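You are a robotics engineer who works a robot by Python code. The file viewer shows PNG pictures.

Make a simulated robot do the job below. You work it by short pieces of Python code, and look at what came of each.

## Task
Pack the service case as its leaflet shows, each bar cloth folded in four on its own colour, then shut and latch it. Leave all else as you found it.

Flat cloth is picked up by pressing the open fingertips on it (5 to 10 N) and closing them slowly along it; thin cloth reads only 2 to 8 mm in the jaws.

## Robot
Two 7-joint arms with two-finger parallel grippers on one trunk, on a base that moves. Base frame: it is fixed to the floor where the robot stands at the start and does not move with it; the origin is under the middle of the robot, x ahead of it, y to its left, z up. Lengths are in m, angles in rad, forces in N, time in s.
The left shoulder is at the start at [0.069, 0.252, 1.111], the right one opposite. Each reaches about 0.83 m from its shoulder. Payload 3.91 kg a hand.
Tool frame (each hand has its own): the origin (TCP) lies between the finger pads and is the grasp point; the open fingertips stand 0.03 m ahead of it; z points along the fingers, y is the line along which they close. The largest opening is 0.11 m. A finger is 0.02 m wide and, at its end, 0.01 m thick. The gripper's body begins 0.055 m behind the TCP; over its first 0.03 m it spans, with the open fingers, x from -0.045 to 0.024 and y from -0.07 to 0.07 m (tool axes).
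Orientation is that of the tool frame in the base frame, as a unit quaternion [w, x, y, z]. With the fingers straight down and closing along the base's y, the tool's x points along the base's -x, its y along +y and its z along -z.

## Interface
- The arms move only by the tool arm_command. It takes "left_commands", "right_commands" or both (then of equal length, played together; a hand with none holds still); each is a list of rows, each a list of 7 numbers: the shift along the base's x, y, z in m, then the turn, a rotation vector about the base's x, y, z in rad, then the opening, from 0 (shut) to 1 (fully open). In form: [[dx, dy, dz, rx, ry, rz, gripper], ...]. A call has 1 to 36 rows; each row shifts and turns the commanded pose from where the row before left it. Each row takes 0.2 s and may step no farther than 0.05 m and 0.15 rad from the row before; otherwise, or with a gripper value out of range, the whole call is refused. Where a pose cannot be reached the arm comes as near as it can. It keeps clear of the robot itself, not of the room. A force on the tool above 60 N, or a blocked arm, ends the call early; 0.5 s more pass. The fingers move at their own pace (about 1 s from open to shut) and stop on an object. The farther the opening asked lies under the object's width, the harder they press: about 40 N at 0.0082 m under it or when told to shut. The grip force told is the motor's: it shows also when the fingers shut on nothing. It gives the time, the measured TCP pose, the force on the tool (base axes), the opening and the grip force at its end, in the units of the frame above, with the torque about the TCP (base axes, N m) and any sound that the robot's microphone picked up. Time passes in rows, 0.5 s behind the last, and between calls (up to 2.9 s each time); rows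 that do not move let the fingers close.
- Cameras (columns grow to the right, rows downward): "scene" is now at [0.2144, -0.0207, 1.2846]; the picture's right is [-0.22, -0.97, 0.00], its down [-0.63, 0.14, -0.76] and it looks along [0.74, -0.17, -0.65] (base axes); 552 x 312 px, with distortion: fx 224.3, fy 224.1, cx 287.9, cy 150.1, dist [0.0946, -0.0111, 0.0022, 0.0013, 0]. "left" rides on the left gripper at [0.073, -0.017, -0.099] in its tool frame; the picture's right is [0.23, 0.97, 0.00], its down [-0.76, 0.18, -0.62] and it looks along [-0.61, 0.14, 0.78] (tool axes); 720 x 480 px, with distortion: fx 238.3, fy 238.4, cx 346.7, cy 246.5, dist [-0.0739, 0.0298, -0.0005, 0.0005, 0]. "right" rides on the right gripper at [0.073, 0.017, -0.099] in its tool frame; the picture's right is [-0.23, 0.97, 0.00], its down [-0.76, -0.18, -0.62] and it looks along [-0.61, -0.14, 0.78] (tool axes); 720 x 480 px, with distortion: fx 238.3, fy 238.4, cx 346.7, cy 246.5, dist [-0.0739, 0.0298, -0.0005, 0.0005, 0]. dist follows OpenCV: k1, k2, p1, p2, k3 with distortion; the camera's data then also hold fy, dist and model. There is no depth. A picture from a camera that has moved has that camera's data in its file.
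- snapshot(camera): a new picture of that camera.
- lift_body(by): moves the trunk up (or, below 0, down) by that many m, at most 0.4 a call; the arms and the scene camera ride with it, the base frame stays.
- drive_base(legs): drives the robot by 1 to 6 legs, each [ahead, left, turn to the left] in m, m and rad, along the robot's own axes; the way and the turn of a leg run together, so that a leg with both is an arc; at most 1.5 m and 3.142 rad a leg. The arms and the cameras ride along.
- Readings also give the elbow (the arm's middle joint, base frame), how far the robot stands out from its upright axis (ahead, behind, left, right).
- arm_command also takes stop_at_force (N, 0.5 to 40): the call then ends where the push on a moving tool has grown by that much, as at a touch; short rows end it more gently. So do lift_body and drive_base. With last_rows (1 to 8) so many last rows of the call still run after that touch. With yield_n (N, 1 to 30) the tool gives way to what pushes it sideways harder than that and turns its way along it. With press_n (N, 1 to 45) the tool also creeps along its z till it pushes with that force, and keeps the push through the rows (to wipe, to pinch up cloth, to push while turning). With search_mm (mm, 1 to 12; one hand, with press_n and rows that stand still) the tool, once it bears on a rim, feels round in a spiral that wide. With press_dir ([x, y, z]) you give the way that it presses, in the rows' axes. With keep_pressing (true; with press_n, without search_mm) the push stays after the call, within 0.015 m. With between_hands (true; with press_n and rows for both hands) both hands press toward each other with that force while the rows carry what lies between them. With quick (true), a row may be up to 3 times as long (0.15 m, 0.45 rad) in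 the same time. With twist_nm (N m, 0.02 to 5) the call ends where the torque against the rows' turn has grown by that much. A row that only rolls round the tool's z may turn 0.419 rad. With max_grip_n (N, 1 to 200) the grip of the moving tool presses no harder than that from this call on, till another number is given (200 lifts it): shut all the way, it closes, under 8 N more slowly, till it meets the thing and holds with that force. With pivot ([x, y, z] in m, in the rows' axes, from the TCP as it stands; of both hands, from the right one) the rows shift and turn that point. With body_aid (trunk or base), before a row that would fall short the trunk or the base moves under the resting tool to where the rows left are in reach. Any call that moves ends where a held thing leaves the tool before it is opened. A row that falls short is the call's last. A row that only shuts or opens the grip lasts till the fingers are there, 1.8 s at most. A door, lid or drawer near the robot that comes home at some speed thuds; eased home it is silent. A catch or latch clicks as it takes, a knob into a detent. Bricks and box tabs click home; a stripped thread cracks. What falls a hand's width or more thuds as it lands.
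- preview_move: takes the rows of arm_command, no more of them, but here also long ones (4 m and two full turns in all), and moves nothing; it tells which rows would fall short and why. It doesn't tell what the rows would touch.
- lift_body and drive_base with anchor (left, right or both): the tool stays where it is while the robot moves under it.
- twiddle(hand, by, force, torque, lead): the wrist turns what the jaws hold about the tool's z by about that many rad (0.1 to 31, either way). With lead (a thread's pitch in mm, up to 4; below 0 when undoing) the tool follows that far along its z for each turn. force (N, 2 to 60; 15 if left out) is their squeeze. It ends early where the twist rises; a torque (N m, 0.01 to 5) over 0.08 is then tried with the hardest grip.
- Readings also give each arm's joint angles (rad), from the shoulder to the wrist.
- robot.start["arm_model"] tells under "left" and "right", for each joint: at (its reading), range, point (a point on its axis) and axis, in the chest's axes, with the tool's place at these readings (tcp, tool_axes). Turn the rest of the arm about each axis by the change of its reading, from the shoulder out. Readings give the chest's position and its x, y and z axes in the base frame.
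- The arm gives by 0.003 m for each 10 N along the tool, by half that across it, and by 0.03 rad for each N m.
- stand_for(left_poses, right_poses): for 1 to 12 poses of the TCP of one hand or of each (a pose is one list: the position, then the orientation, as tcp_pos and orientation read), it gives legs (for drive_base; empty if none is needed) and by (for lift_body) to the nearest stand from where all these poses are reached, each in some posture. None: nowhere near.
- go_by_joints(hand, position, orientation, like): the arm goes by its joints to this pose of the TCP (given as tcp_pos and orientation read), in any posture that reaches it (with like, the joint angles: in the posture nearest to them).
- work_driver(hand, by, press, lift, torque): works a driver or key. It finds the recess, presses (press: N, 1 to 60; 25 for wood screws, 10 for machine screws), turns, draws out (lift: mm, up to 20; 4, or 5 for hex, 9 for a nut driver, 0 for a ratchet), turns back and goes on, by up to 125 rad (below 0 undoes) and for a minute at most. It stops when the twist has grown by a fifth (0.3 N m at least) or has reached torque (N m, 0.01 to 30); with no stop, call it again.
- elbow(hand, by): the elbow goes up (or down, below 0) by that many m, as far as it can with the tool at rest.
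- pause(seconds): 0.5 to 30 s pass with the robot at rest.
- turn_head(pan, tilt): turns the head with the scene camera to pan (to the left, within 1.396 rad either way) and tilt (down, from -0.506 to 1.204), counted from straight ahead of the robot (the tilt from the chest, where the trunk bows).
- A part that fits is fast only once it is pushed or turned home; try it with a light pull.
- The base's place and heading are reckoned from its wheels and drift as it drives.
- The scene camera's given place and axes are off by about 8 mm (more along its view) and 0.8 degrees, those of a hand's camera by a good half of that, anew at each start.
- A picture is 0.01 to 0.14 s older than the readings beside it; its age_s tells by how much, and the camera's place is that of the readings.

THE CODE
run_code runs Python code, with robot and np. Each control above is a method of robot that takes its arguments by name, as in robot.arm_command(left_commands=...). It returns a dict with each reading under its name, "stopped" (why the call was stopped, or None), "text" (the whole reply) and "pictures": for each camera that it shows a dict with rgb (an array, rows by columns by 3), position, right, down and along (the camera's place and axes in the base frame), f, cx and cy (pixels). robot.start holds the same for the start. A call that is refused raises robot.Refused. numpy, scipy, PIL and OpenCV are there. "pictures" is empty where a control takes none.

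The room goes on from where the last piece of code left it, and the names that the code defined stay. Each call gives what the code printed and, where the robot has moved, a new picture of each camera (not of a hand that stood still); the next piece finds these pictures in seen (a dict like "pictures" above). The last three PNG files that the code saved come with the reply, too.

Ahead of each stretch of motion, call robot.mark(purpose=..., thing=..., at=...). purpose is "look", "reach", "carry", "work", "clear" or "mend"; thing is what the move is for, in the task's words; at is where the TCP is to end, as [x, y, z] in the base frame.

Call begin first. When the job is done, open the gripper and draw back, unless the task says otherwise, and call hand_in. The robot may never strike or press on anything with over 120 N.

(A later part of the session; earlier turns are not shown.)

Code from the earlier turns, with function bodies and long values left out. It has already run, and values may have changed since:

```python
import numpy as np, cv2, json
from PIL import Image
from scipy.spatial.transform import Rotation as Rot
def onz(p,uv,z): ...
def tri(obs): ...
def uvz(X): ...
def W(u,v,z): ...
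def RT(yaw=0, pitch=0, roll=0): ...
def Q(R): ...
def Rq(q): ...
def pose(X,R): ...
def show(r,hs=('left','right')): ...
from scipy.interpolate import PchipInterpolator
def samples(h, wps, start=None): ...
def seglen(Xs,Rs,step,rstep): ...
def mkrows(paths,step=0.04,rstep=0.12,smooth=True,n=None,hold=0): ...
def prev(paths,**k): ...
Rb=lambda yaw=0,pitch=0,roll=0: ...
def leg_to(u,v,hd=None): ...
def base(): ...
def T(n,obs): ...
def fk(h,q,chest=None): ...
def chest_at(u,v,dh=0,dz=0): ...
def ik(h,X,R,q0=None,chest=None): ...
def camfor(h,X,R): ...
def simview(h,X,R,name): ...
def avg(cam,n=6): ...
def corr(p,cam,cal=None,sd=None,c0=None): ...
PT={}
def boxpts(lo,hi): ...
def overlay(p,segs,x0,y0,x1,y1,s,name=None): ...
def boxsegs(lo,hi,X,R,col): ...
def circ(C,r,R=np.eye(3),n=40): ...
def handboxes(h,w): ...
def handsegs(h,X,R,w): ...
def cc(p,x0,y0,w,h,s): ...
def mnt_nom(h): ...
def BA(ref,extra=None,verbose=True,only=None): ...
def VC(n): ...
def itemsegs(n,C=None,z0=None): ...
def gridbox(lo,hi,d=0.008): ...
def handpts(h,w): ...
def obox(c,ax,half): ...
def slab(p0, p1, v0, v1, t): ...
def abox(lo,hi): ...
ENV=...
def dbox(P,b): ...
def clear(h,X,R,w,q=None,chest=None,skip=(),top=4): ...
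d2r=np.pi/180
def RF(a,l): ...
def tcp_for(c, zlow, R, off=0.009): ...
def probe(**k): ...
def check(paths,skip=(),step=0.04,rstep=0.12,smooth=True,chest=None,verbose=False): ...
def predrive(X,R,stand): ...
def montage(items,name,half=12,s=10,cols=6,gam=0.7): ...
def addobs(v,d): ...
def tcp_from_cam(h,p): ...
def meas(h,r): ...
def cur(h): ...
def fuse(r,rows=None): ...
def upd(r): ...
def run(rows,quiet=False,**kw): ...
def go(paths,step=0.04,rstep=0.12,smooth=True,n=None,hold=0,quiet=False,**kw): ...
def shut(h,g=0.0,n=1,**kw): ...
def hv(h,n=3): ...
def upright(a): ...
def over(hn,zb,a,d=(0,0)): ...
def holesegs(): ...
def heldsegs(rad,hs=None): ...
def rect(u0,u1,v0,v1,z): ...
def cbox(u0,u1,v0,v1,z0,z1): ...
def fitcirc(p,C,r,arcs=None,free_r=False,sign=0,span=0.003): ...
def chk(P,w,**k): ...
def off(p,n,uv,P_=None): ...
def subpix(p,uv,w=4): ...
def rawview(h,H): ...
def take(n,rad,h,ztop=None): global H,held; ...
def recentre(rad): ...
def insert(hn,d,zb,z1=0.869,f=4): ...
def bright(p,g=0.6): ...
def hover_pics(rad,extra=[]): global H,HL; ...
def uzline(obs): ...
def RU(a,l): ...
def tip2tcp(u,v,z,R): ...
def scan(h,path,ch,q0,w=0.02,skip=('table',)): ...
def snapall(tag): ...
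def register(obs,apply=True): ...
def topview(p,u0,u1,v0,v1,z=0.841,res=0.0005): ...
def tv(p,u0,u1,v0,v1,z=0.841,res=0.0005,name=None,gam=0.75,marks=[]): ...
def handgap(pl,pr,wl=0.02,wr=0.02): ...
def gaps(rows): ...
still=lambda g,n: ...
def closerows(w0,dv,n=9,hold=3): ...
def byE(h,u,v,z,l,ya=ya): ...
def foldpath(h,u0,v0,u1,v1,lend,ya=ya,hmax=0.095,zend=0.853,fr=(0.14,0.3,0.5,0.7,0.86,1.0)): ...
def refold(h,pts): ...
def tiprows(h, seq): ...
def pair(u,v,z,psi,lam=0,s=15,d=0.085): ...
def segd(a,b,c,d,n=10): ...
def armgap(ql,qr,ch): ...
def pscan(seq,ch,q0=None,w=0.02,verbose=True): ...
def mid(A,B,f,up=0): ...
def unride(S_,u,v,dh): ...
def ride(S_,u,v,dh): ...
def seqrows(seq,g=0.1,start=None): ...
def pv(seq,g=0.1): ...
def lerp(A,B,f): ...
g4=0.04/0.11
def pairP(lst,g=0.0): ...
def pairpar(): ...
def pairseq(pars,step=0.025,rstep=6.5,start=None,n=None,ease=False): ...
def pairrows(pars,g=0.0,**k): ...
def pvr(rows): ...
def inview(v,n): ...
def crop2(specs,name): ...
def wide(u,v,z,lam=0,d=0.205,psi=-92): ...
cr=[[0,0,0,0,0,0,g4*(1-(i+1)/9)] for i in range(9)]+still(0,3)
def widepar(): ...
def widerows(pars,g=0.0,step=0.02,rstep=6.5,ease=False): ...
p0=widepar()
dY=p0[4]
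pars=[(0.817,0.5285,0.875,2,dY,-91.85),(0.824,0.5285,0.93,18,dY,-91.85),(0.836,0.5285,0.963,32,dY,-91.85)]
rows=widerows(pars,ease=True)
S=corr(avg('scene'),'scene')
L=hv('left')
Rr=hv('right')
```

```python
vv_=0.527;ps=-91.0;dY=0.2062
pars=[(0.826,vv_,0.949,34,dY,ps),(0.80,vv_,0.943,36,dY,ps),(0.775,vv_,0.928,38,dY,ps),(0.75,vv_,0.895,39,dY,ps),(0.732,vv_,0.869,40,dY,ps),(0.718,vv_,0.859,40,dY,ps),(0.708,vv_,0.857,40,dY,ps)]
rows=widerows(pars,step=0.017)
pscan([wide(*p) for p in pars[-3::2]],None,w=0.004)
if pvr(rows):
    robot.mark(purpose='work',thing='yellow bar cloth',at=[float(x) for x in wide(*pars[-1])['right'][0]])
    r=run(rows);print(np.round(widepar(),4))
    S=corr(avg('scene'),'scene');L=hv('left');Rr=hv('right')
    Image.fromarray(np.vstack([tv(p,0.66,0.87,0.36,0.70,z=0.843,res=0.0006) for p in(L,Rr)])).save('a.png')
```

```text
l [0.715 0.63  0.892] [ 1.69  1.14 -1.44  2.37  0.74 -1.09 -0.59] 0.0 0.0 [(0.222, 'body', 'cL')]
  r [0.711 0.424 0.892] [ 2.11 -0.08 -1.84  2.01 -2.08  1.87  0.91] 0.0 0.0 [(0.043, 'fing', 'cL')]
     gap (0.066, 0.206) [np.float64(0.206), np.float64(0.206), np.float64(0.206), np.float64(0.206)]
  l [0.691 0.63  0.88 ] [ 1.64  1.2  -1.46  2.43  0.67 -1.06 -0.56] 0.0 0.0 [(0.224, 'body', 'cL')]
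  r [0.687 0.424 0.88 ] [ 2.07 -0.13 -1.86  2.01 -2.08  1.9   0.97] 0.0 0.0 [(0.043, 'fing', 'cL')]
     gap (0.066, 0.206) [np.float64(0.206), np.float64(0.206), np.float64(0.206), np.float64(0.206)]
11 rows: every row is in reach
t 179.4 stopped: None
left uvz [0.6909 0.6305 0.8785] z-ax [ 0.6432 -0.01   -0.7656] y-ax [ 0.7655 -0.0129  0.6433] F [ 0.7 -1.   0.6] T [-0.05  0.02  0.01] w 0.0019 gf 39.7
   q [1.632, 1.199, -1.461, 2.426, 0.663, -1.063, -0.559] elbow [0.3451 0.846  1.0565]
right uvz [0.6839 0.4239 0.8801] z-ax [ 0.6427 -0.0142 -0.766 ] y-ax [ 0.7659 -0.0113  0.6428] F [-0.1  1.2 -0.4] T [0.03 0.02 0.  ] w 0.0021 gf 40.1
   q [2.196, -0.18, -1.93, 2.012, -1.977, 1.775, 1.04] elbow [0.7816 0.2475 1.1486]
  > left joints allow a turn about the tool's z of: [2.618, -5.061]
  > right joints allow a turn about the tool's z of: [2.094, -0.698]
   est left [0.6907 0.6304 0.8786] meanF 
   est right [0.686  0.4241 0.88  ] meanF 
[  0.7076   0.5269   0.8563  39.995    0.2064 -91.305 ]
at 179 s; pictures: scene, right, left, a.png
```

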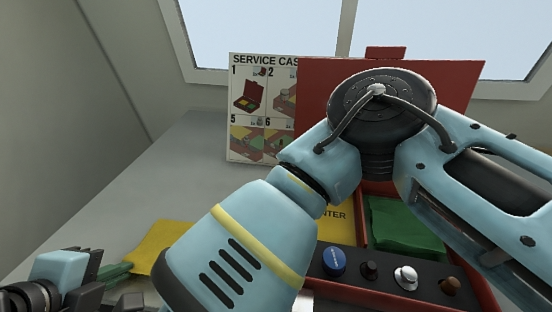

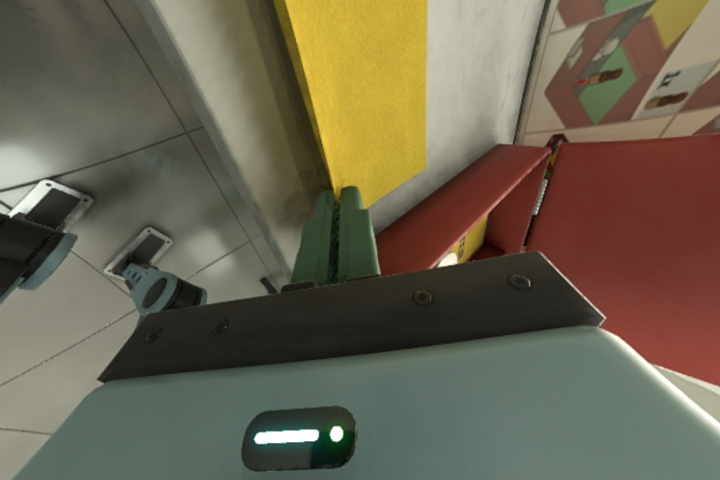

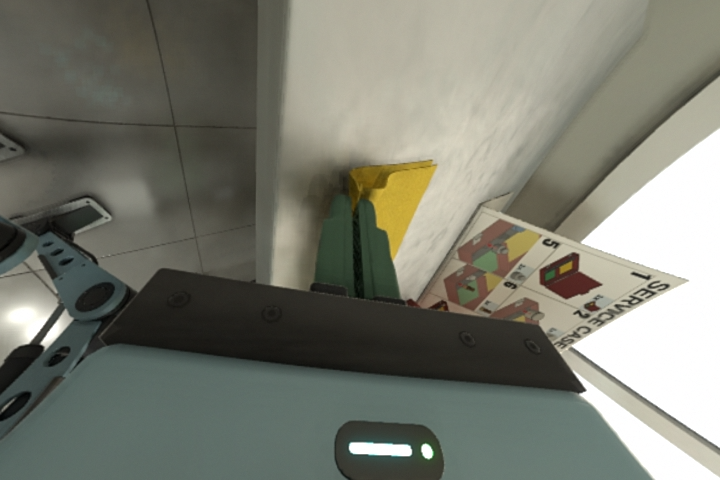

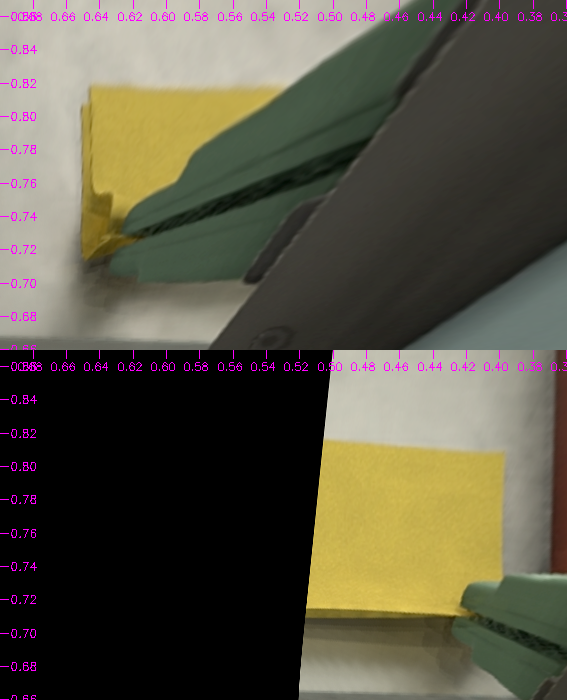

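```python
rel=[wide(0.705,vv_,0.858,40,dY,ps),wide(0.702,vv_,0.861,40,dY,ps),wide(0.698,vv_,0.866,40,dY,ps),wide(0.693,vv_,0.878,36,dY,ps),wide(0.691,vv_,0.895,30,dY,ps)]
tgt=pair(0.752,0.525,0.885,-1.5)
m=mid(rel[-1],tgt,0.62);m['left']=(m['left'][0]+W(-0.015,0.012,0.02),m['left'][1]);m['right']=(m['right'][0]+W(0.04,-0.012,0.02),m['right'][1])
seq=rel+[mid(rel[-1],m,f) for f in np.linspace(0,1,9)[1:]]
rows=seqrows(seq,g4)
for h in rows:
    for w,g in zip(rows[h],[0.08,0.15,0.2,0.26,0.32]): w[6]=g
print(gaps(rows),max(np.linalg.norm(w[3:6]) for h in rows for w in rows[h]));pscan([rel[2],rel[-1],seq[8],m,tgt],None,w=0.03)
ok=pvr(rows)
if ok and max(np.linalg.norm(w[3:6]) for h in rows for w in rows[h])<0.15:
    robot.mark(purpose='clear',thing='yellow bar cloth',at=[float(x) for x in m['right'][0]])
    r=run(rows)
    S=corr(avg('scene'),'scene');L=hv('left');Rr=hv('right')
    Image.fromarray(np.vstack([tv(p,0.66,0.85,0.36,0.70,z=0.843,res=0.0005) for p in(L,Rr,S)])).save('a.png')
```

```text
[(0.066, 0.206), (0.066, 0.206), (0.066, 0.206), (0.066, 0.206), (0.066, 0.206), (0.048, 0.183), (0.039, 0.165), (0.046, 0.152), (0.043, 0.147), (0.038, 0.15), (0.04, 0.159), (0.045, 0.173), (0.053, 0.191)] 0.13375371312441944
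  l [0.681 0.63  0.889] [ 1.65  1.23 -1.45  2.46  0.69 -1.07 -0.56] 0.0 0.0 [(0.228, 'body', 'cL')]
  r [0.677 0.424 0.889] [ 2.21 -0.19 -1.91  2.03 -1.96  1.79  1.05] 0.0 0.0 [(0.043, 'fing', 'cL')]
     gap (0.066, 0.206) [np.float64(0.206), np.float64(0.206), np.float64(0.206), np.float64(0.206)]
  l [0.678 0.63  0.921] [ 1.79  1.17 -1.39  2.43  1.04 -1.26 -0.67] 0.0 0.0 [(0.237, 'body', 'cF')]
  r [0.674 0.424 0.921] [ 2.22 -0.08 -1.76  2.04 -1.84  1.75  0.95] 0.0 0.0 [(0.044, 'fing', 'cL')]
     gap (0.066, 0.206) [np.float64(0.206), np.float64(0.206), np.float64(0.206), np.float64(0.206)]
  l [0.678 0.604 0.929] [ 1.8   1.04 -1.34  2.43  1.08 -1.46 -0.09] 0.0 0.0 [(0.206, 'body', 'cL')]
  r [0.734 0.449 0.929] [ 2.15 -0.01 -1.67  1.74 -1.68  1.73  1.06] 0.0 0.0 [(0.055, 'fing', 'cL')]
     gap (0.043, 0.147) [np.float64(0.147), np.float64(0.147), np.float64(0.145), np.float64(0.145)]
  l [0.678 0.578 0.937] [ 1.81  0.91 -1.29  2.41  1.18 -1.6   0.45] 0.0 0.0 [(0.178, 'body', 'cL')]
  r [0.794 0.474 0.937] [ 2.09  0.01 -1.58  1.38 -1.54  1.72  1.18] 0.0 0.0 [(0.075, 'fing', 'cL')]
     gap (0.053, 0.191) [np.float64(0.191), np.float64(0.191), np.float64(0.184), np.float64(0.175)]
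  l [0.702 0.526 0.914] [ 1.73  0.69 -1.27  2.27  1.18 -1.67  1.08] 0.0 0.0 [(0.119, 'body', 'cL')]
  r [0.802 0.524 0.914] [ 1.98 -0.07 -1.49  1.06 -1.42  1.61  1.54] 0.0 0.0 [(0.111, 'body', 'cL')]
     gap (0.045, 0.199) [np.float64(0.197), np.float64(0.192), np.float64(0.191), np.float64(0.163)]
13 rows: every row is in reach
t 182.5 stopped: None
left uvz [0.6773 0.5782 0.9379] z-ax [ 0.3495  0.0424 -0.936 ] y-ax [0.5292 0.8155 0.2345] F [-1.  -0.9  0.4] T [ 0.    0.   -0.01] w 0.0398 gf 0.0
   q [1.827, 0.915, -1.309, 2.41, 1.185, -1.593, 0.457] elbow [0.4441 0.8259 1.0688]
right uvz [0.791  0.472  0.9369] z-ax [ 0.0206 -0.1581 -0.9872] y-ax [ 0.534  -0.833   0.1446] F [-0.3 -0.2  0.4] T [ 0.   -0.01 -0.01] w 0.0402 gf 0.1
   q [2.14, 0.005, -1.641, 1.386, -1.48, 1.677, 1.189] elbow [0.811  0.1972 1.1374]
  > left joints allow a turn about the tool's z of: [3.491, -2.793]
  > right joints allow a turn about the tool's z of: [1.745, -4.189]
   est left [0.6776 0.5779 0.9371] meanF 
   est right [0.793  0.4728 0.9364] meanF
at 182 s; pictures: scene, right, left, a.png
```

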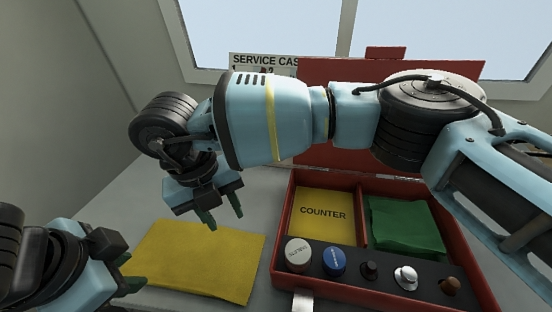

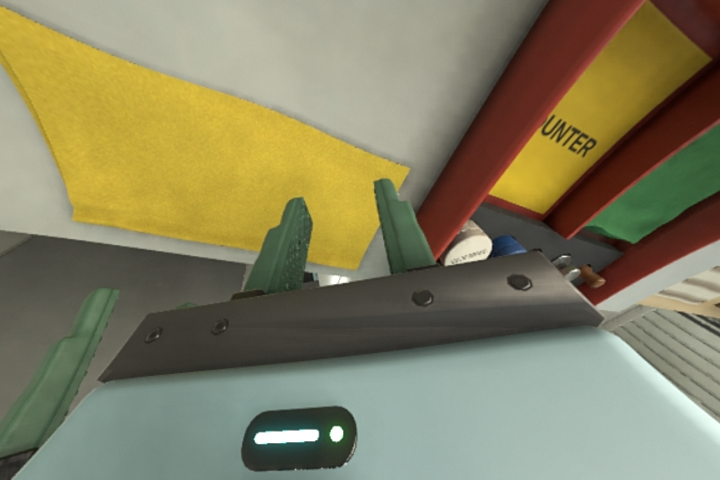

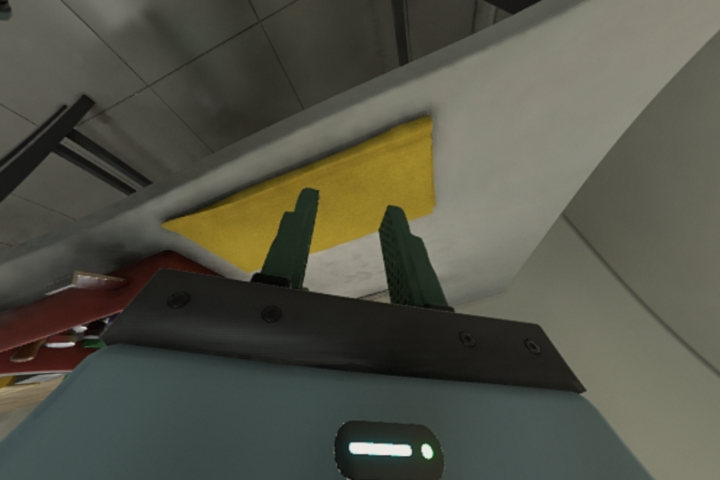

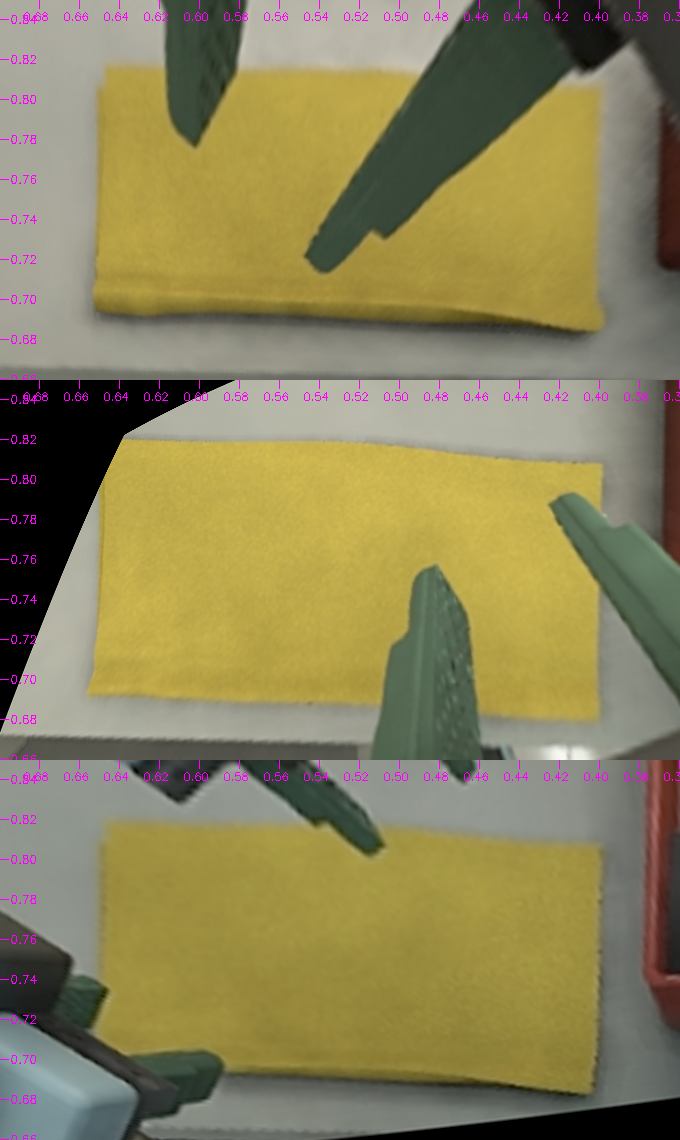

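```python
A=pair(0.749,0.5245,0.878,-1.4,d=0.084);B=pair(0.7488,0.5245,0.858,-1.4,d=0.081);C=pair(0.7488,0.5245,0.8505,-1.4,d=0.08)
now={h:cur(h) for h in A};m1=mid(now,A,0.6,0.004);m1['right']=(m1['right'][0]+W(0.008,0,0),m1['right'][1]);m1['left']=(m1['left'][0]+W(-0.003,0,0),m1['left'][1])
P={h:[(*m1[h],g4),(*A[h],g4),(*B[h],g4),(*C[h],g4)] for h in A}
rows=mkrows(P,step=0.025);print(gaps(rows));check(P)
if pvr(rows):
    robot.mark(purpose='reach',thing='yellow bar cloth',at=[float(x) for x in C['right'][0]])
    r=run(rows)
    err={h:C[h][0]-cur(h)[0] for h in C};print({h:uvz(e) for h,e in err.items()})
    if not r['stopped'] and max(np.linalg.norm(e) for e in err.values())<0.007:
        r=run({h:[[err[h][0],err[h][1],-0.002,0,0,0,g4]]+still(g4,5) for h in C},press_n=7,press_dir=[0,0,-1])
    L=hv('left');Rr=hv('right')
    Image.fromarray(np.vstack([tv(p,0.66,0.85,0.36,0.70,z=0.843,res=0.0005) for p in(L,Rr)])).save('a.png')
```

```text
[(0.053, 0.196), (0.055, 0.201), (0.055, 0.203), (0.05, 0.204), (0.044, 0.2), (0.043, 0.197), (0.04, 0.194)]
left 7 rows; ik err 0.0 q [ 1.69  0.7  -1.35  2.27  1.1  -1.61  1.08] [(0.007, 'fing', 'table', 6), (0.086, 'body', 'table', 6)]
right 7 rows; ik err 0.0 q [ 1.97 -0.07 -1.59  1.08 -1.39  1.52  1.53] [(0.007, 'fing', 'table', 6), (0.077, 'fing', 'cL', 0), (0.086, 'body', 'table', 6), (0.109, 'body', 'cL', 5)]
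7 rows: every row is in reach
t 184.4 stopped: None
left uvz [0.7003 0.5258 0.8805] z-ax [ 0.2539 -0.0076 -0.9672] y-ax [ 0.029   0.9996 -0.0003] F [ 0.5  0.6 -0.8] T [ 0.   -0.03  0.02] w 0.0398 gf 0.0
   q [1.691, 0.707, -1.349, 2.267, 1.101, -1.609, 1.082] elbow [0.4951 0.7916 1.0229]
right uvz [0.798  0.5255 0.88  ] z-ax [-0.2592  0.0021 -0.9658] y-ax [-0.0225 -0.9997  0.0039] F [ 0.3 -0.1 -0.1] T [ 0.02  0.02 -0.01] w 0.0402 gf 0.0
   q [1.97, -0.077, -1.588, 1.059, -1.389, 1.525, 1.527] elbow [0.8012 0.2198 1.0828]
  > left joints allow a turn about the tool's z of: [4.538, -2.094]
  > right joints allow a turn about the tool's z of: [1.396, -4.538]
   est left [0.701  0.5259 0.8795] meanF 
   est right [0.7972 0.5244 0.8796] meanF 
{'left': array([ 0.0001, -0.0002,  0.    ]), 'right': array([-0.0007, -0.001 , -0.0001])}
t 185.7 stopped: None
left uvz [0.6997 0.5252 0.8737] z-ax [ 0.2598 -0.0068 -0.9656] y-ax [0.0292 0.9996 0.0008] F [-0.1  1.2  8.1] T [0.01 0.   0.  ] w 0.0398 gf 0.1
   q [1.677, 0.709, -1.36, 2.265, 1.075, -1.597, 1.079] elbow [0.4945 0.7908 1.018 ]
right uvz [0.7964 0.5224 0.8731] z-ax [-0.2573  0.0024 -0.9663] y-ax [-0.0225 -0.9997  0.0036] F [ 0.2 -0.9  6.8] T [-0.02 -0.01 -0.01] w 0.0402 gf 0.1
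   q [1.96, -0.072, -1.595, 1.066, -1.398, 1.515, 1.529] elbow [0.8022 0.2198 1.0799]
  > left joints allow a turn about the tool's z of: [4.363, -2.094]
  > right joints allow a turn about the tool's z of: [1.396, -4.538]
   est left [0.7002 0.5253 0.8725] meanF [0.3 0.4 5. ]
   est right [0.7974 0.5225 0.8736] meanF [ 0.  -0.6  5.8]
at 186 s; pictures: scene, right, left, a.png
```

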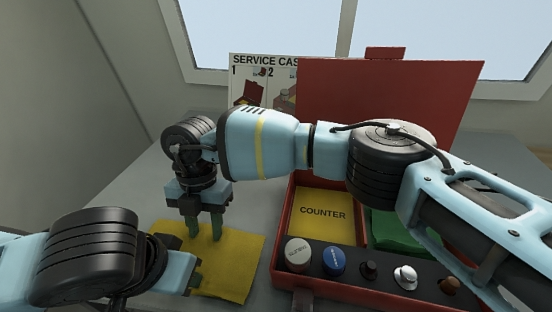

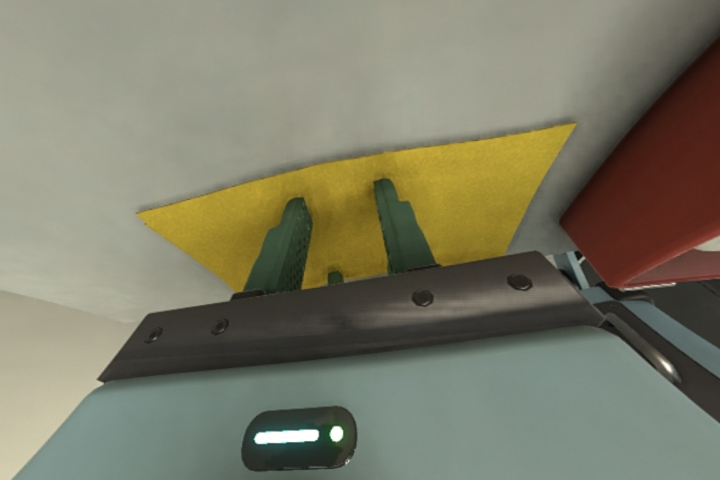

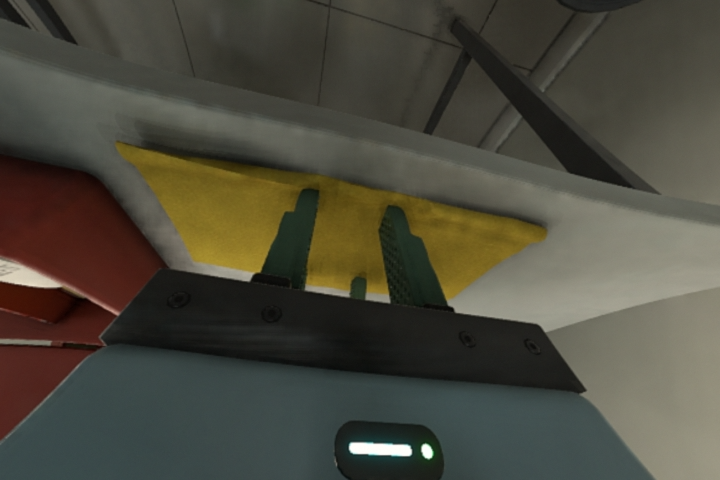

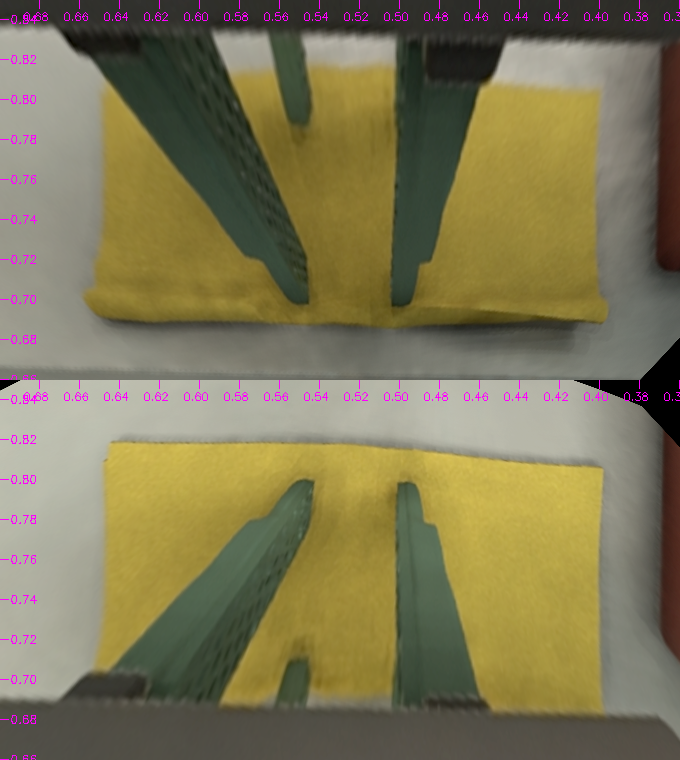

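```python
robot.mark(purpose='work',thing='yellow bar cloth',at=[float(x) for x in cur('right')[0]])
cr=[[0,0,0,0,0,0,g4*(1-(i+1)/9)] for i in range(9)]+still(0,3)
r=run({'left':cr,'right':cr},press_n=7,press_dir=[0,0,-1])
L=hv('left');Rr=hv('right')
Image.fromarray(np.vstack([tv(p,0.66,0.85,0.36,0.70,z=0.843,res=0.0005) for p in(L,Rr)])).save('a.png')
print(np.round(pairpar(),4))
```

```text
t 194.7 stopped: None
left uvz [0.7002 0.5251 0.8738] z-ax [ 0.2716 -0.0064 -0.9624] y-ax [0.0253 0.9997 0.0004] F [ 1.8 -1.1  8.3] T [-0.03 -0.05 -0.02] w 0.0028 gf 39.5
   q [1.672, 0.71, -1.356, 2.269, 1.065, -1.597, 1.079] elbow [0.4916 0.7912 1.0174]
right uvz [0.7959 0.5226 0.8731] z-ax [-0.2564  0.011  -0.9665] y-ax [-0.0275 -0.9996 -0.0041] F [-0.3 -0.3  5.3] T [-0.    0.03 -0.01] w 0.0073 gf 13.4
   q [1.958, -0.068, -1.593, 1.072, -1.398, 1.51, 1.532] elbow [0.8005 0.2192 1.078 ]
  > left joints allow a turn about the tool's z of: [4.363, -2.094]
  > right joints allow a turn about the tool's z of: [1.396, -4.538]
   est left [0.7008 0.5248 0.8736] meanF [1.3 0.1 7. ]
   est right [0.7967 0.5227 0.8729] meanF [-0.6 -0.2  7. ]
[ 0.7489  0.5239  0.8443 -1.1647  0.1664 15.2703  0.0802]
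at 195 s; pictures: scene, right, left, a.png
```

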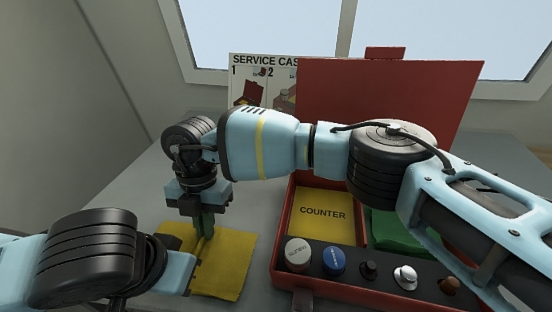

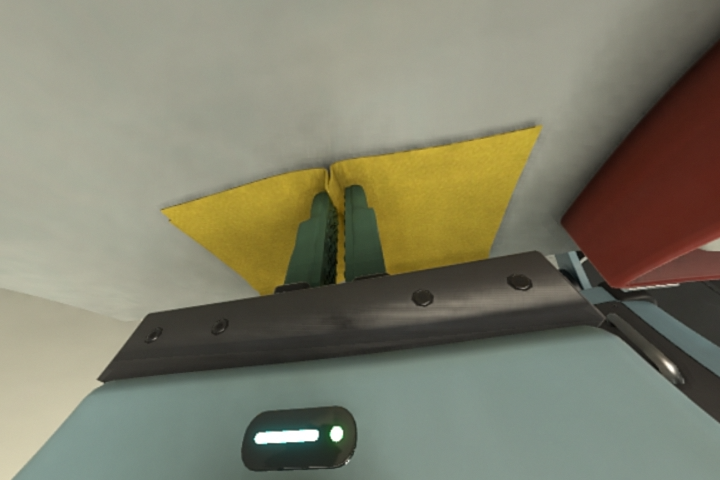

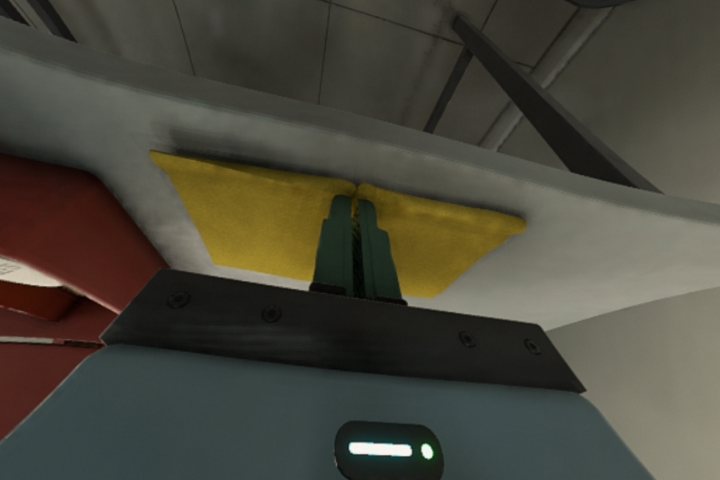

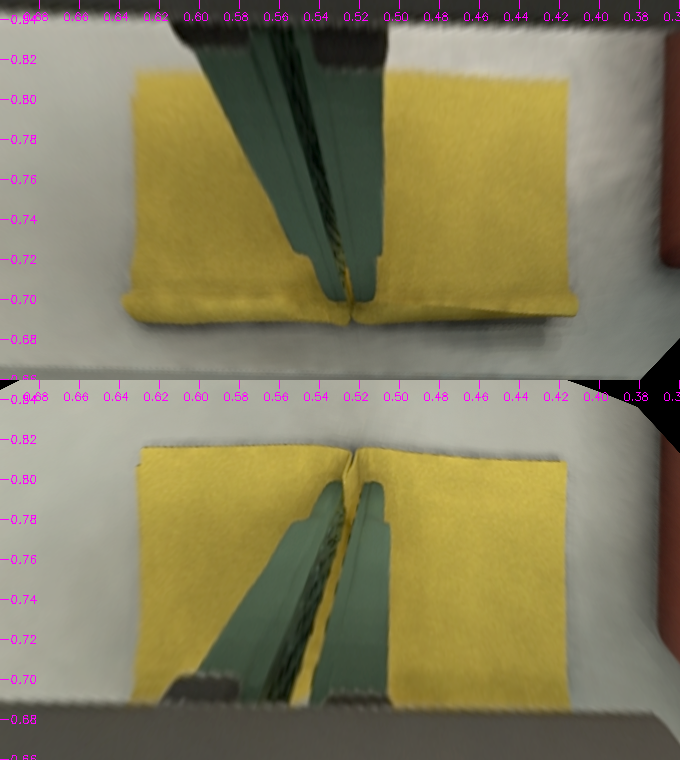

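```python
for n in['ybFR','ybFL','ybBL','lidTR','lidTL','tabL','lidBR','lidBL']: print(n,uvz(PT[n]))
print({k:ENV[k][0].round(4) for k in('cL','div','cB','cF','foam')})
vb=0.283;psb=-91.3;dd=0.078
def drapeY(vb): return [(0.872,vb,1.02,psb,34,15,dd),(0.897,vb,0.99,psb,37,15,dd),(0.946,vb,0.967,psb,40,15,dd),(0.897,vb,0.942,psb,40,15,dd),(0.864,vb,0.917,psb,37,15,dd),(0.842,vb,0.888,psb,29,15,dd),(0.831,vb,0.863,psb,21,15,dd)]
for bu,bv,bh in[(0.27,0.26,-0.15),(0.27,0.26,-0.3)]:
    print('=====',bu,bv,bh)
    post=pair(0.82,vb,1.04,psb,30,d=dd);preD=unride(post,bu,bv,bh)
    lst=[pair(0.749,0.524,0.96,-1.2,d=dd),pair(0.755,0.526,1.0,-12,5,d=dd),mid(pair(0.755,0.526,1.0,-12,5,d=dd),preD,0.5),preD]
    q,_=pscan(lst,None,verbose=False);print({h:uvz(preD[h][0]) for h in preD},q)
    pscan([pair(*p) for p in drapeY(vb)[::2]],chest_at(bu,bv,bh),q0=q,w=0.004)
    print(pv(lst+[unride(pair(*p),bu,bv,bh) for p in drapeY(vb)]))
```

```text
ybFR [0.8071 0.2145 0.847 ]
ybFL [0.8102 0.3538 0.847 ]
ybBL [0.9509 0.3512 0.8469]
lidTR [1.0316 0.0336 1.1391]
lidTL [1.038  0.362  1.1387]
tabL [1.0418 0.2328 1.16  ]
lidBR [0.965  0.0351 0.9018]
lidBL [0.9716 0.3626 0.9037]
{'cL': array([0.8389, 0.3651, 0.8685]), 'div': array([0.8756, 0.2016, 0.859 ]), 'cB': array([0.9571, 0.2004, 0.8685]), 'cF': array([0.7144, 0.2054, 0.8685]), 'foam': array([0.7571, 0.2045, 0.8525])}
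===== 0.27 0.26 -0.15
{'left': array([0.7893, 0.5836, 1.0651]), 'right': array([0.8345, 0.5017, 1.0651])} {'left': array([ 2.0402,  0.7478, -1.1862,  2.0727,  1.2612, -1.5531, -0.2428]), 'right': array([ 2.236 ,  0.2562, -1.4436,  1.7159, -1.8268,  1.3359,  2.8787])}
  l [0.857 0.33  1.044] [ 2.01  0.75 -1.22  1.96  1.15 -1.45 -0.35] 0.0 0.0 [(0.112, 'fing', 'lid')]
  r [0.855 0.237 1.044] [ 2.21  0.21 -1.48  1.57 -1.91  1.24  2.79] 0.0 0.0 [(0.113, 'fing', 'lid')]
     gap (0.038, 0.192) [np.float64(0.192), np.float64(0.185), np.float64(0.185), np.float64(0.156)]
  l [0.928 0.33  0.989] [ 1.91  0.71 -1.29  1.77  0.96 -1.23 -0.46] 0.0 0.0 [(0.027, 'fing', 'lid')]
  r [0.926 0.237 0.989] [ 2.11  0.13 -1.56  1.33 -2.06  1.04  2.68] 0.0 0.0 [(0.029, 'fing', 'lid')]
     gap (0.038, 0.192) [np.float64(0.192), np.float64(0.185), np.float64(0.185), np.float64(0.156)]
  l [0.848 0.33  0.94 ] [ 1.81  0.79 -1.33  2.06  0.87 -1.3  -0.25] 0.0 0.0 [(0.032, 'fing', 'cL')]
  r [0.846 0.237 0.94 ] [ 2.04  0.24 -1.6   1.67 -2.19  1.13  2.94] 0.0 0.0 [(0.042, 'fing', 'div')]
     gap (0.038, 0.192) [np.float64(0.192), np.float64(0.185), np.float64(0.185), np.float64(0.156)]
  l [0.822 0.33  0.89 ] [ 1.76  0.77 -1.33  1.98  1.09 -1.32 -0.3 ] 0.0 0.0 [(0.011, 'fing', 'foam')]
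  r [0.82  0.236 0.89 ] [ 1.97  0.21 -1.58  1.59 -1.95  1.18  2.83] 0.0 0.0 [(0.011, 'fing', 'foam')]
     gap (0.038, 0.192) [np.float64(0.192), np.float64(0.185), np.float64(0.185), np.float64(0.156)]
every row is in reach
===== 0.27 0.26 -0.3
{'left': array([0.7351, 0.6439, 1.0651]), 'right': array([0.792 , 0.5697, 1.0651])} {'left': array([ 2.0088,  0.9669, -1.1249,  2.2134,  1.2911, -1.5936, -0.1808]), 'right': array([ 2.2512,  0.0621, -1.4586,  1.5506, -1.787 ,  1.2704,  2.7704])}
  l [0.857 0.33  1.044] [ 1.97  0.98 -1.16  2.11  1.17 -1.49 -0.3 ] 0.0 0.0 [(0.112, 'fing', 'lid')]
  r [0.855 0.237 1.044] [ 2.22 -0.01 -1.49  1.38 -1.86  1.18  2.67] 0.0 0.0 [(0.113, 'fing', 'lid')]
     gap (0.038, 0.192) [np.float64(0.192), np.float64(0.185), np.float64(0.185), np.float64(0.156)]
  l [0.928 0.33  0.989] [ 1.86  0.95 -1.24  1.93  0.95 -1.27 -0.4 ] 0.0 0.0 [(0.027, 'fing', 'lid')]
  r [0.926 0.237 0.989] [ 2.12 -0.12 -1.57  1.09 -1.96  0.97  2.53] 0.0 0.0 [(0.029, 'fing', 'lid')]
     gap (0.038, 0.192) [np.float64(0.192), np.float64(0.185), np.float64(0.185), np.float64(0.156)]
  l [0.848 0.33  0.94 ] [ 1.75  1.02 -1.27  2.21  0.86 -1.32 -0.19] 0.0 0.0 [(0.032, 'fing', 'cL')]
  r [0.846 0.237 0.94 ] [ 2.06  0.03 -1.62  1.5  -2.12  1.05  2.83] 0.0 0.0 [(0.042, 'fing', 'div')]
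     gap (0.038, 0.192) [np.float64(0.192), np.float64(0.185), np.float64(0.185), np.float64(0.156)]
  l [0.822 0.33  0.89 ] [ 1.7   1.   -1.29  2.13  1.08 -1.31 -0.23] 0.0 0.0 [(0.011, 'fing', 'foam')]
  r [0.82  0.236 0.89 ] [ 1.98  0.   -1.6   1.4  -1.88  1.14  2.7 ] 0.0 0.0 [(0.011, 'fing', 'foam')]
     gap (0.038, 0.192) [np.float64(0.192), np.float64(0.185), np.float64(0.185), np.float64(0.156)]
every row is in reach
at 195 s; pictures: scene
```

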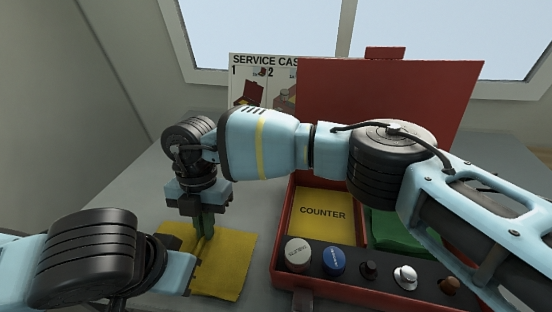

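```python
def side(h,lam,psi=-91.3,cam=None):
    e=W(np.cos(psi*d2r),np.sin(psi*d2r),0);cam=cam or h
    return Rot.from_rotvec(e*lam*d2r).as_matrix()@(RU(psi,0) if cam=='left' else RF(psi,0))
def lidpose(h,al,lam,r=0.255,v=0.198,hu=0.964,hz=0.899,**k):
    R=side(h,lam,**k);return (tip2tcp(hu-r*np.cos(al*d2r),v,hz+r*np.sin(al*d2r),R),R)
for bu,bv,bh in[(0.27,0.26,-0.15),(0.27,0.20,-0.15)]:
    ch=chest_at(bu,bv,bh);print('====',bu,bv,bh)
    for h,q0 in(('left',[1.76,0.77,-1.33,1.98,1.09,-1.32,-0.3]),('right',[1.97,0.21,-1.58,1.59,-1.95,1.18,2.83])):
        path=[lidpose(h,a,l) for a,l in[(105,30),(75,38),(45,45),(20,50),(0,55)]]
        scan(h,path,ch,q0,skip=('table','lid','tab'))
```

```text
==== 0.27 0.26 -0.15
    left [ 2.37 -0.28 -0.61  0.19  0.47 -1.49 -1.07] 0.009 0.04 elb [0.65 0.35 1.22] wr [0.91 0.21 1.33] [(0.01, 'fing', 'lid'), (0.073, 'body', 'tab')]
    left [ 2.08  0.04 -0.89  1.39  0.69 -2.01 -0.55] 0.0 0.0 elb [0.7  0.44 1.13] wr [0.76 0.2  1.32] [(0.12, 'fing', 'tab'), (0.168, 'body', 'tab')]
    left [ 2.16  0.2  -1.26  1.95  0.95 -2.01  0.05] 0.0 0.0 elb [0.71 0.49 1.15] wr [0.63 0.2  1.23] [(0.174, 'fing', 'steel'), (0.176, 'fing', 'blue')]
    left [ 2.13  0.15 -1.55  2.19  0.85 -2.01  0.41] 0.0 0.0 elb [0.71 0.47 1.13] wr [0.56 0.2  1.13] [(0.085, 'fing', 'black'), (0.09, 'fing', 'steel')]
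    left [ 2.01  0.09 -1.82  2.2   0.6  -2.01  0.58] 0.0 0.0 elb [0.71 0.45 1.08] wr [0.53 0.2  1.03] [(0.026, 'fing', 'foam'), (0.033, 'fing', 'black')]
    right [ 2.41 -0.35 -1.33  0.19 -1.85  1.31  1.99] 0.025 0.11 elb [0.6  0.1  1.22] wr [0.88 0.19 1.32] [(0.01, 'fing', 'lid'), (0.074, 'body', 'tab')]
    right [ 2.39  0.1  -1.36  1.31 -1.92  1.57  2.63] 0.0 0.0 elb [ 0.61 -0.05  1.22] wr [0.76 0.2  1.32] [(0.12, 'fing', 'tab'), (0.168, 'body', 'tab')]
    right [ 2.15  0.22 -1.25  1.97 -2.19  1.84  3.  ] 0.0 0.0 elb [ 0.62 -0.09  1.14] wr [0.63 0.2  1.23] [(0.174, 'fing', 'steel'), (0.176, 'fing', 'blue')]
    right [ 1.75  0.21 -1.26  2.27 -2.63  2.01  3.  ] 0.004 0.03 elb [ 0.61 -0.09  1.01] wr [0.56 0.2  1.13] [(0.085, 'fing', 'black'), (0.09, 'fing', 'steel')]
    right [ 1.59  0.25 -1.42  2.29 -2.86  1.95  3.  ] 0.008 0.1 elb [ 0.58 -0.1   0.96] wr [0.54 0.2  1.04] [(0.026, 'fing', 'foam'), (0.033, 'fing', 'black')]
==== 0.27 0.2 -0.15
    left [ 2.38 -0.02 -1.29  0.49  1.16 -1.55 -0.97] 0.0 0.0 elb [0.68 0.36 1.22] wr [0.92 0.2  1.34] [(0.01, 'fing', 'lid'), (0.073, 'body', 'tab')]
    left [ 2.31  0.34 -1.25  1.55  1.13 -1.79 -0.36] 0.0 0.0 elb [0.7  0.48 1.19] wr [0.76 0.2  1.32] [(0.12, 'fing', 'tab'), (0.168, 'body', 'tab')]
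    left [ 2.21  0.4  -1.29  2.11  1.05 -1.95  0.07] 0.0 0.0 elb [0.7  0.49 1.16] wr [0.63 0.2  1.23] [(0.174, 'fing', 'steel'), (0.176, 'fing', 'blue')]
    left [ 2.13  0.33 -1.55  2.37  0.85 -2.01  0.41] 0.0 0.0 elb [0.71 0.47 1.13] wr [0.56 0.2  1.13] [(0.085, 'fing', 'black'), (0.09, 'fing', 'steel')]
    left [ 2.04  0.25 -1.87  2.38  0.56 -2.01  0.61] 0.0 0.0 elb [0.71 0.44 1.09] wr [0.53 0.2  1.03] [(0.026, 'fing', 'foam'), (0.033, 'fing', 'black')]
    right [ 2.44 -0.4  -1.57  0.23 -1.63  1.24  2.1 ] 0.036 0.16 elb [0.6  0.06 1.21] wr [0.87 0.17 1.31] [(0.01, 'fing', 'lid'), (0.074, 'body', 'tab')]
    right [ 2.57 -0.06 -1.61  1.15 -1.69  1.4   2.69] 0.0 0.0 elb [ 0.6  -0.05  1.26] wr [0.76 0.2  1.32] [(0.12, 'fing', 'tab'), (0.168, 'body', 'tab')]
    right [ 2.11  0.03 -1.22  1.84 -2.27  1.9   3.  ] 0.0 0.0 elb [ 0.63 -0.09  1.13] wr [0.63 0.2  1.23] [(0.174, 'fing', 'steel'), (0.176, 'fing', 'blue')]
    right [ 1.75  0.04 -1.29  2.13 -2.68  2.01  3.  ] 0.008 0.06 elb [ 0.62 -0.09  1.01] wr [0.56 0.19 1.12] [(0.085, 'fing', 'black'), (0.09, 'fing', 'steel')]
    right [ 1.6   0.06 -1.44  2.14 -2.86  1.98  3.  ] 0.01 0.12 elb [ 0.6  -0.09  0.96] wr [0.55 0.2  1.05] [(0.026, 'fing', 'foam'), (0.033, 'fing', 'black')]
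at 195 s; pictures: none, as the robot has not moved
```

```python
def lidpose(h,al,lam,s=25,r=0.255,v=0.198,hu=0.964,hz=0.899,psi=-91.3):
    e=W(np.cos(psi*d2r),np.sin(psi*d2r),0);R=Rot.from_rotvec(e*lam*d2r).as_matrix()@(RU(psi,s) if h=='left' else RF(psi,-s))
    return (tip2tcp(hu-r*np.cos(al*d2r),v,hz+r*np.sin(al*d2r),R),R)
for bu,bv,bh in[(0.28,0.24,-0.2),(0.30,0.25,-0.25)]:
    ch=chest_at(bu,bv,bh);print('====',bu,bv,bh)
    for h,q0 in(('left',[1.76,0.77,-1.33,1.98,1.09,-1.32,-0.3]),):
        path=[lidpose(h,a,l) for a,l in[(105,25),(75,35),(45,42),(20,48),(0,52)]]
        scan(h,path,ch,q0,skip=('table','lid','tab'))
    post=pair(0.82,vb,1.04,psb,30,d=dd);preD=unride(post,bu,bv,bh)
    lst=[pair(0.749,0.524,0.96,-1.2,d=dd),pair(0.755,0.526,1.0,-12,5,d=dd),mid(pair(0.755,0.526,1.0,-12,5,d=dd),preD,0.5),preD]
    q,_=pscan(lst,None,verbose=False);print({h:uvz(preD[h][0]) for h in preD},q)
    pscan([pair(*p) for p in drapeY(vb)[2::2]],ch,q0=q,w=0.004)
    print(pv(lst+[unride(pair(*p),bu,bv,bh) for p in drapeY(vb)]))
```

```text
==== 0.28 0.24 -0.2
    left [ 2.27  0.21 -1.09  0.75  1.38 -1.46 -0.96] 0.0 0.0 elb [0.72 0.45 1.19] wr [0.95 0.29 1.33] [(0.006, 'fing', 'lid'), (0.057, 'body', 'tab')]
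    left [ 2.15  0.51 -1.06  1.68  1.25 -1.52 -0.42] 0.0 0.0 elb [0.72 0.55 1.15] wr [0.79 0.29 1.31] [(0.117, 'fing', 'tab'), (0.148, 'body', 'tab')]
    left [ 2.04  0.58 -1.11  2.24  1.04 -1.6  -0.03] 0.0 0.0 elb [0.72 0.57 1.11] wr [0.65 0.29 1.23] [(0.174, 'fing', 'blue'), (0.174, 'fing', 'cF')]
    left [ 2.01  0.58 -1.47  2.51  0.67 -1.61  0.28] 0.001 0.0 elb [0.72 0.57 1.09] wr [0.58 0.29 1.12] [(0.082, 'fing', 'black'), (0.092, 'fing', 'blue')]
    left [ 1.92  0.52 -1.83  2.51  0.25 -1.6   0.44] 0.002 0.0 elb [0.72 0.55 1.06] wr [0.56 0.29 1.02] [(0.023, 'fing', 'foam'), (0.028, 'fing', 'black')]
{'left': array([0.753 , 0.6159, 1.0651]), 'right': array([0.8022, 0.5364, 1.0651])} {'left': array([ 2.0141,  0.8852, -1.1382,  2.1772,  1.2924, -1.5708, -0.2297]), 'right': array([ 2.2496,  0.1463, -1.4521,  1.6644, -1.8245,  1.324 ,  2.8931])}
  l [0.928 0.33  0.989] [ 1.88  0.85 -1.25  1.89  0.97 -1.25 -0.45] 0.0 0.0 [(0.027, 'fing', 'lid')]
  r [0.926 0.237 0.989] [ 2.12  0.01 -1.58  1.26 -2.04  1.03  2.69] 0.0 0.0 [(0.029, 'fing', 'lid')]
     gap (0.038, 0.192) [np.float64(0.192), np.float64(0.185), np.float64(0.185), np.float64(0.156)]
  l [0.848 0.33  0.94 ] [ 1.77  0.94 -1.29  2.17  0.87 -1.3  -0.24] 0.0 0.0 [(0.032, 'fing', 'cL')]
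  r [0.846 0.237 0.94 ] [ 2.06  0.12 -1.63  1.62 -2.17  1.12  2.96] 0.0 0.0 [(0.042, 'fing', 'div')]
     gap (0.038, 0.192) [np.float64(0.192), np.float64(0.185), np.float64(0.185), np.float64(0.156)]
  l [0.822 0.33  0.89 ] [ 1.72  0.92 -1.3   2.09  1.1  -1.31 -0.28] 0.0 0.0 [(0.011, 'fing', 'foam')]
  r [0.82  0.236 0.89 ] [ 1.98  0.1  -1.6   1.53 -1.94  1.17  2.84] 0.0 0.0 [(0.011, 'fing', 'foam')]
     gap (0.038, 0.192) [np.float64(0.192), np.float64(0.185), np.float64(0.185), np.float64(0.156)]
every row is in reach
==== 0.3 0.25 -0.25
    left [ 2.24  0.34 -1.1   1.    1.38 -1.49 -0.8 ] 0.0 0.0 elb [0.76 0.48 1.18] wr [0.95 0.29 1.33] [(0.006, 'fing', 'lid'), (0.057, 'body', 'tab')]
    left [ 2.17  0.57 -1.07  1.79  1.27 -1.55 -0.32] 0.0 0.0 elb [0.75 0.56 1.15] wr [0.79 0.29 1.31] [(0.117, 'fing', 'tab'), (0.148, 'body', 'tab')]
    left [ 2.07  0.6  -1.13  2.32  1.06 -1.65  0.08] 0.0 0.0 elb [0.75 0.57 1.12] wr [0.65 0.29 1.23] [(0.174, 'fing', 'blue'), (0.174, 'fing', 'cF')]
    left [ 2.66  0.42 -2.    2.51  0.85 -1.29  0.78] 0.014 0.05 elb [0.72 0.52 1.27] wr [0.59 0.28 1.13] [(0.082, 'fing', 'black'), (0.092, 'fing', 'blue')]
    left [ 2.3   0.27 -2.16  2.51  0.41 -1.6   0.92] 0.015 0.03 elb [0.76 0.46 1.17] wr [0.56 0.28 1.02] [(0.023, 'fing', 'foam'), (0.028, 'fing', 'black')]
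{'left': array([0.724 , 0.6152, 1.0651]), 'right': array([0.7771, 0.5382, 1.0651])} {'left': array([ 2.0136,  0.9335, -1.1166,  2.2778,  1.3071, -1.6127, -0.1345]), 'right': array([ 2.249 ,  0.1309, -1.441 ,  1.7116, -1.8227,  1.3289,  2.9065])}
  l [0.928 0.33  0.989] [ 1.86  0.93 -1.25  2.01  0.95 -1.29 -0.36] 0.0 0.0 [(0.027, 'fing', 'lid')]
  r [0.926 0.237 0.989] [ 2.12  0.   -1.58  1.32 -2.05  1.04  2.72] 0.0 0.0 [(0.029, 'fing', 'lid')]
     gap (0.038, 0.192) [np.float64(0.192), np.float64(0.185), np.float64(0.185), np.float64(0.156)]
  l [0.848 0.33  0.94 ] [ 1.76  1.   -1.29  2.27  0.84 -1.35 -0.15] 0.0 0.0 [(0.032, 'fing', 'cL')]
  r [0.846 0.237 0.94 ] [ 2.06  0.11 -1.63  1.67 -2.18  1.13  2.97] 0.0 0.0 [(0.042, 'fing', 'div')]
     gap (0.038, 0.192) [np.float64(0.192), np.float64(0.185), np.float64(0.185), np.float64(0.156)]
  l [0.822 0.33  0.89 ] [ 1.7   0.98 -1.3   2.2   1.06 -1.33 -0.19] 0.0 0.0 [(0.011, 'fing', 'foam')]
  r [0.82  0.236 0.89 ] [ 1.98  0.09 -1.61  1.58 -1.95  1.17  2.85] 0.0 0.0 [(0.011, 'fing', 'foam')]
     gap (0.038, 0.192) [np.float64(0.192), np.float64(0.185), np.float64(0.185), np.float64(0.156)]
every row is in reach
at 195 s; pictures: scene
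```

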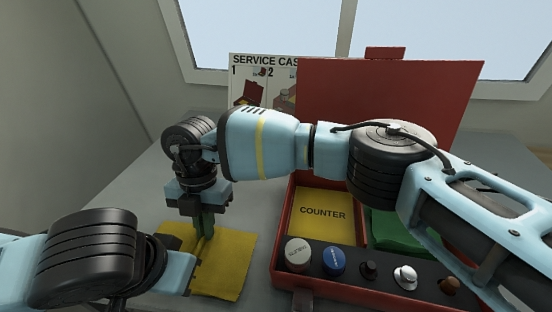

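```python
bu,bv,bh=0.265,0.25,-0.17;dd=0.078
post=pair(0.80,vb,1.035,psb,32,d=dd);preD=unride(post,bu,bv,bh)
c=uvz(sum(preD[h][0]+0.03*preD[h][1][:,2] for h in preD)/2);psi0=psb+np.degrees(base()[1]-bh);print(c,psi0)
pars=[(0.749,0.524,0.88,-1.2,0,15,0.0795),(0.749,0.524,0.955,-1.5,0,15,0.079),(0.757,0.53,1.0,-14,6,15,dd),((0.757+c[0])/2,(0.53+c[1])/2,1.025,(psi0-14)/2,19,15,dd),(c[0],c[1],1.035,psi0,32,15,dd)]
rows=pairrows(pars,step=0.022,ease=True);print(gaps(rows)[::3])
if pvr(rows):
    robot.mark(purpose='carry',thing='yellow bar cloth',at=[float(x) for x in post['right'][0]])
    r=run(rows);print(np.round(pairpar(),4))
```

```text
[0.8005 0.5596 1.035 ] -59.96679767836487
[(0.04, 0.195), (0.039, 0.193), (0.038, 0.193), (0.038, 0.192), (0.038, 0.192), (0.038, 0.192)]
17 rows: every row is in reach
t 198.6 stopped: None
left uvz [0.7631 0.5952 1.0546] z-ax [ 0.5677  0.0417 -0.8222] y-ax [0.7361 0.4214 0.5297] F [-0.5 -1.  -0.5] T [-0.06 -0.02  0.01] w 0.0027 gf 40.1
   q [2.091, 0.845, -1.269, 2.192, 1.25, -1.51, -0.176] elbow [0.4709 0.8187 1.1316]
right uvz [0.8095 0.5126 1.0581] z-ax [ 0.311   0.4782 -0.8214] y-ax [-0.7343 -0.4279 -0.5271] F [ 0.4  0.6 -0.2] T [ 0.03 -0.03 -0.01] w 0.0071 gf 13.4
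   q [2.297, 0.225, -1.529, 1.766, -1.836, 1.269, 2.965] elbow [0.8316 0.1271 1.1931]
  > left joints allow a turn about the tool's z of: [2.793, -3.316]
  > right joints allow a turn about the tool's z of: [0.0, -5.934]
   est left [0.7636 0.5945 1.0551] meanF 
   est right [0.8107 0.5119 1.0586] meanF 
[  0.8004   0.561    1.0322 -60.4352  31.9202  14.7446   0.0798]
at 199 s; pictures: scene, right, left
```

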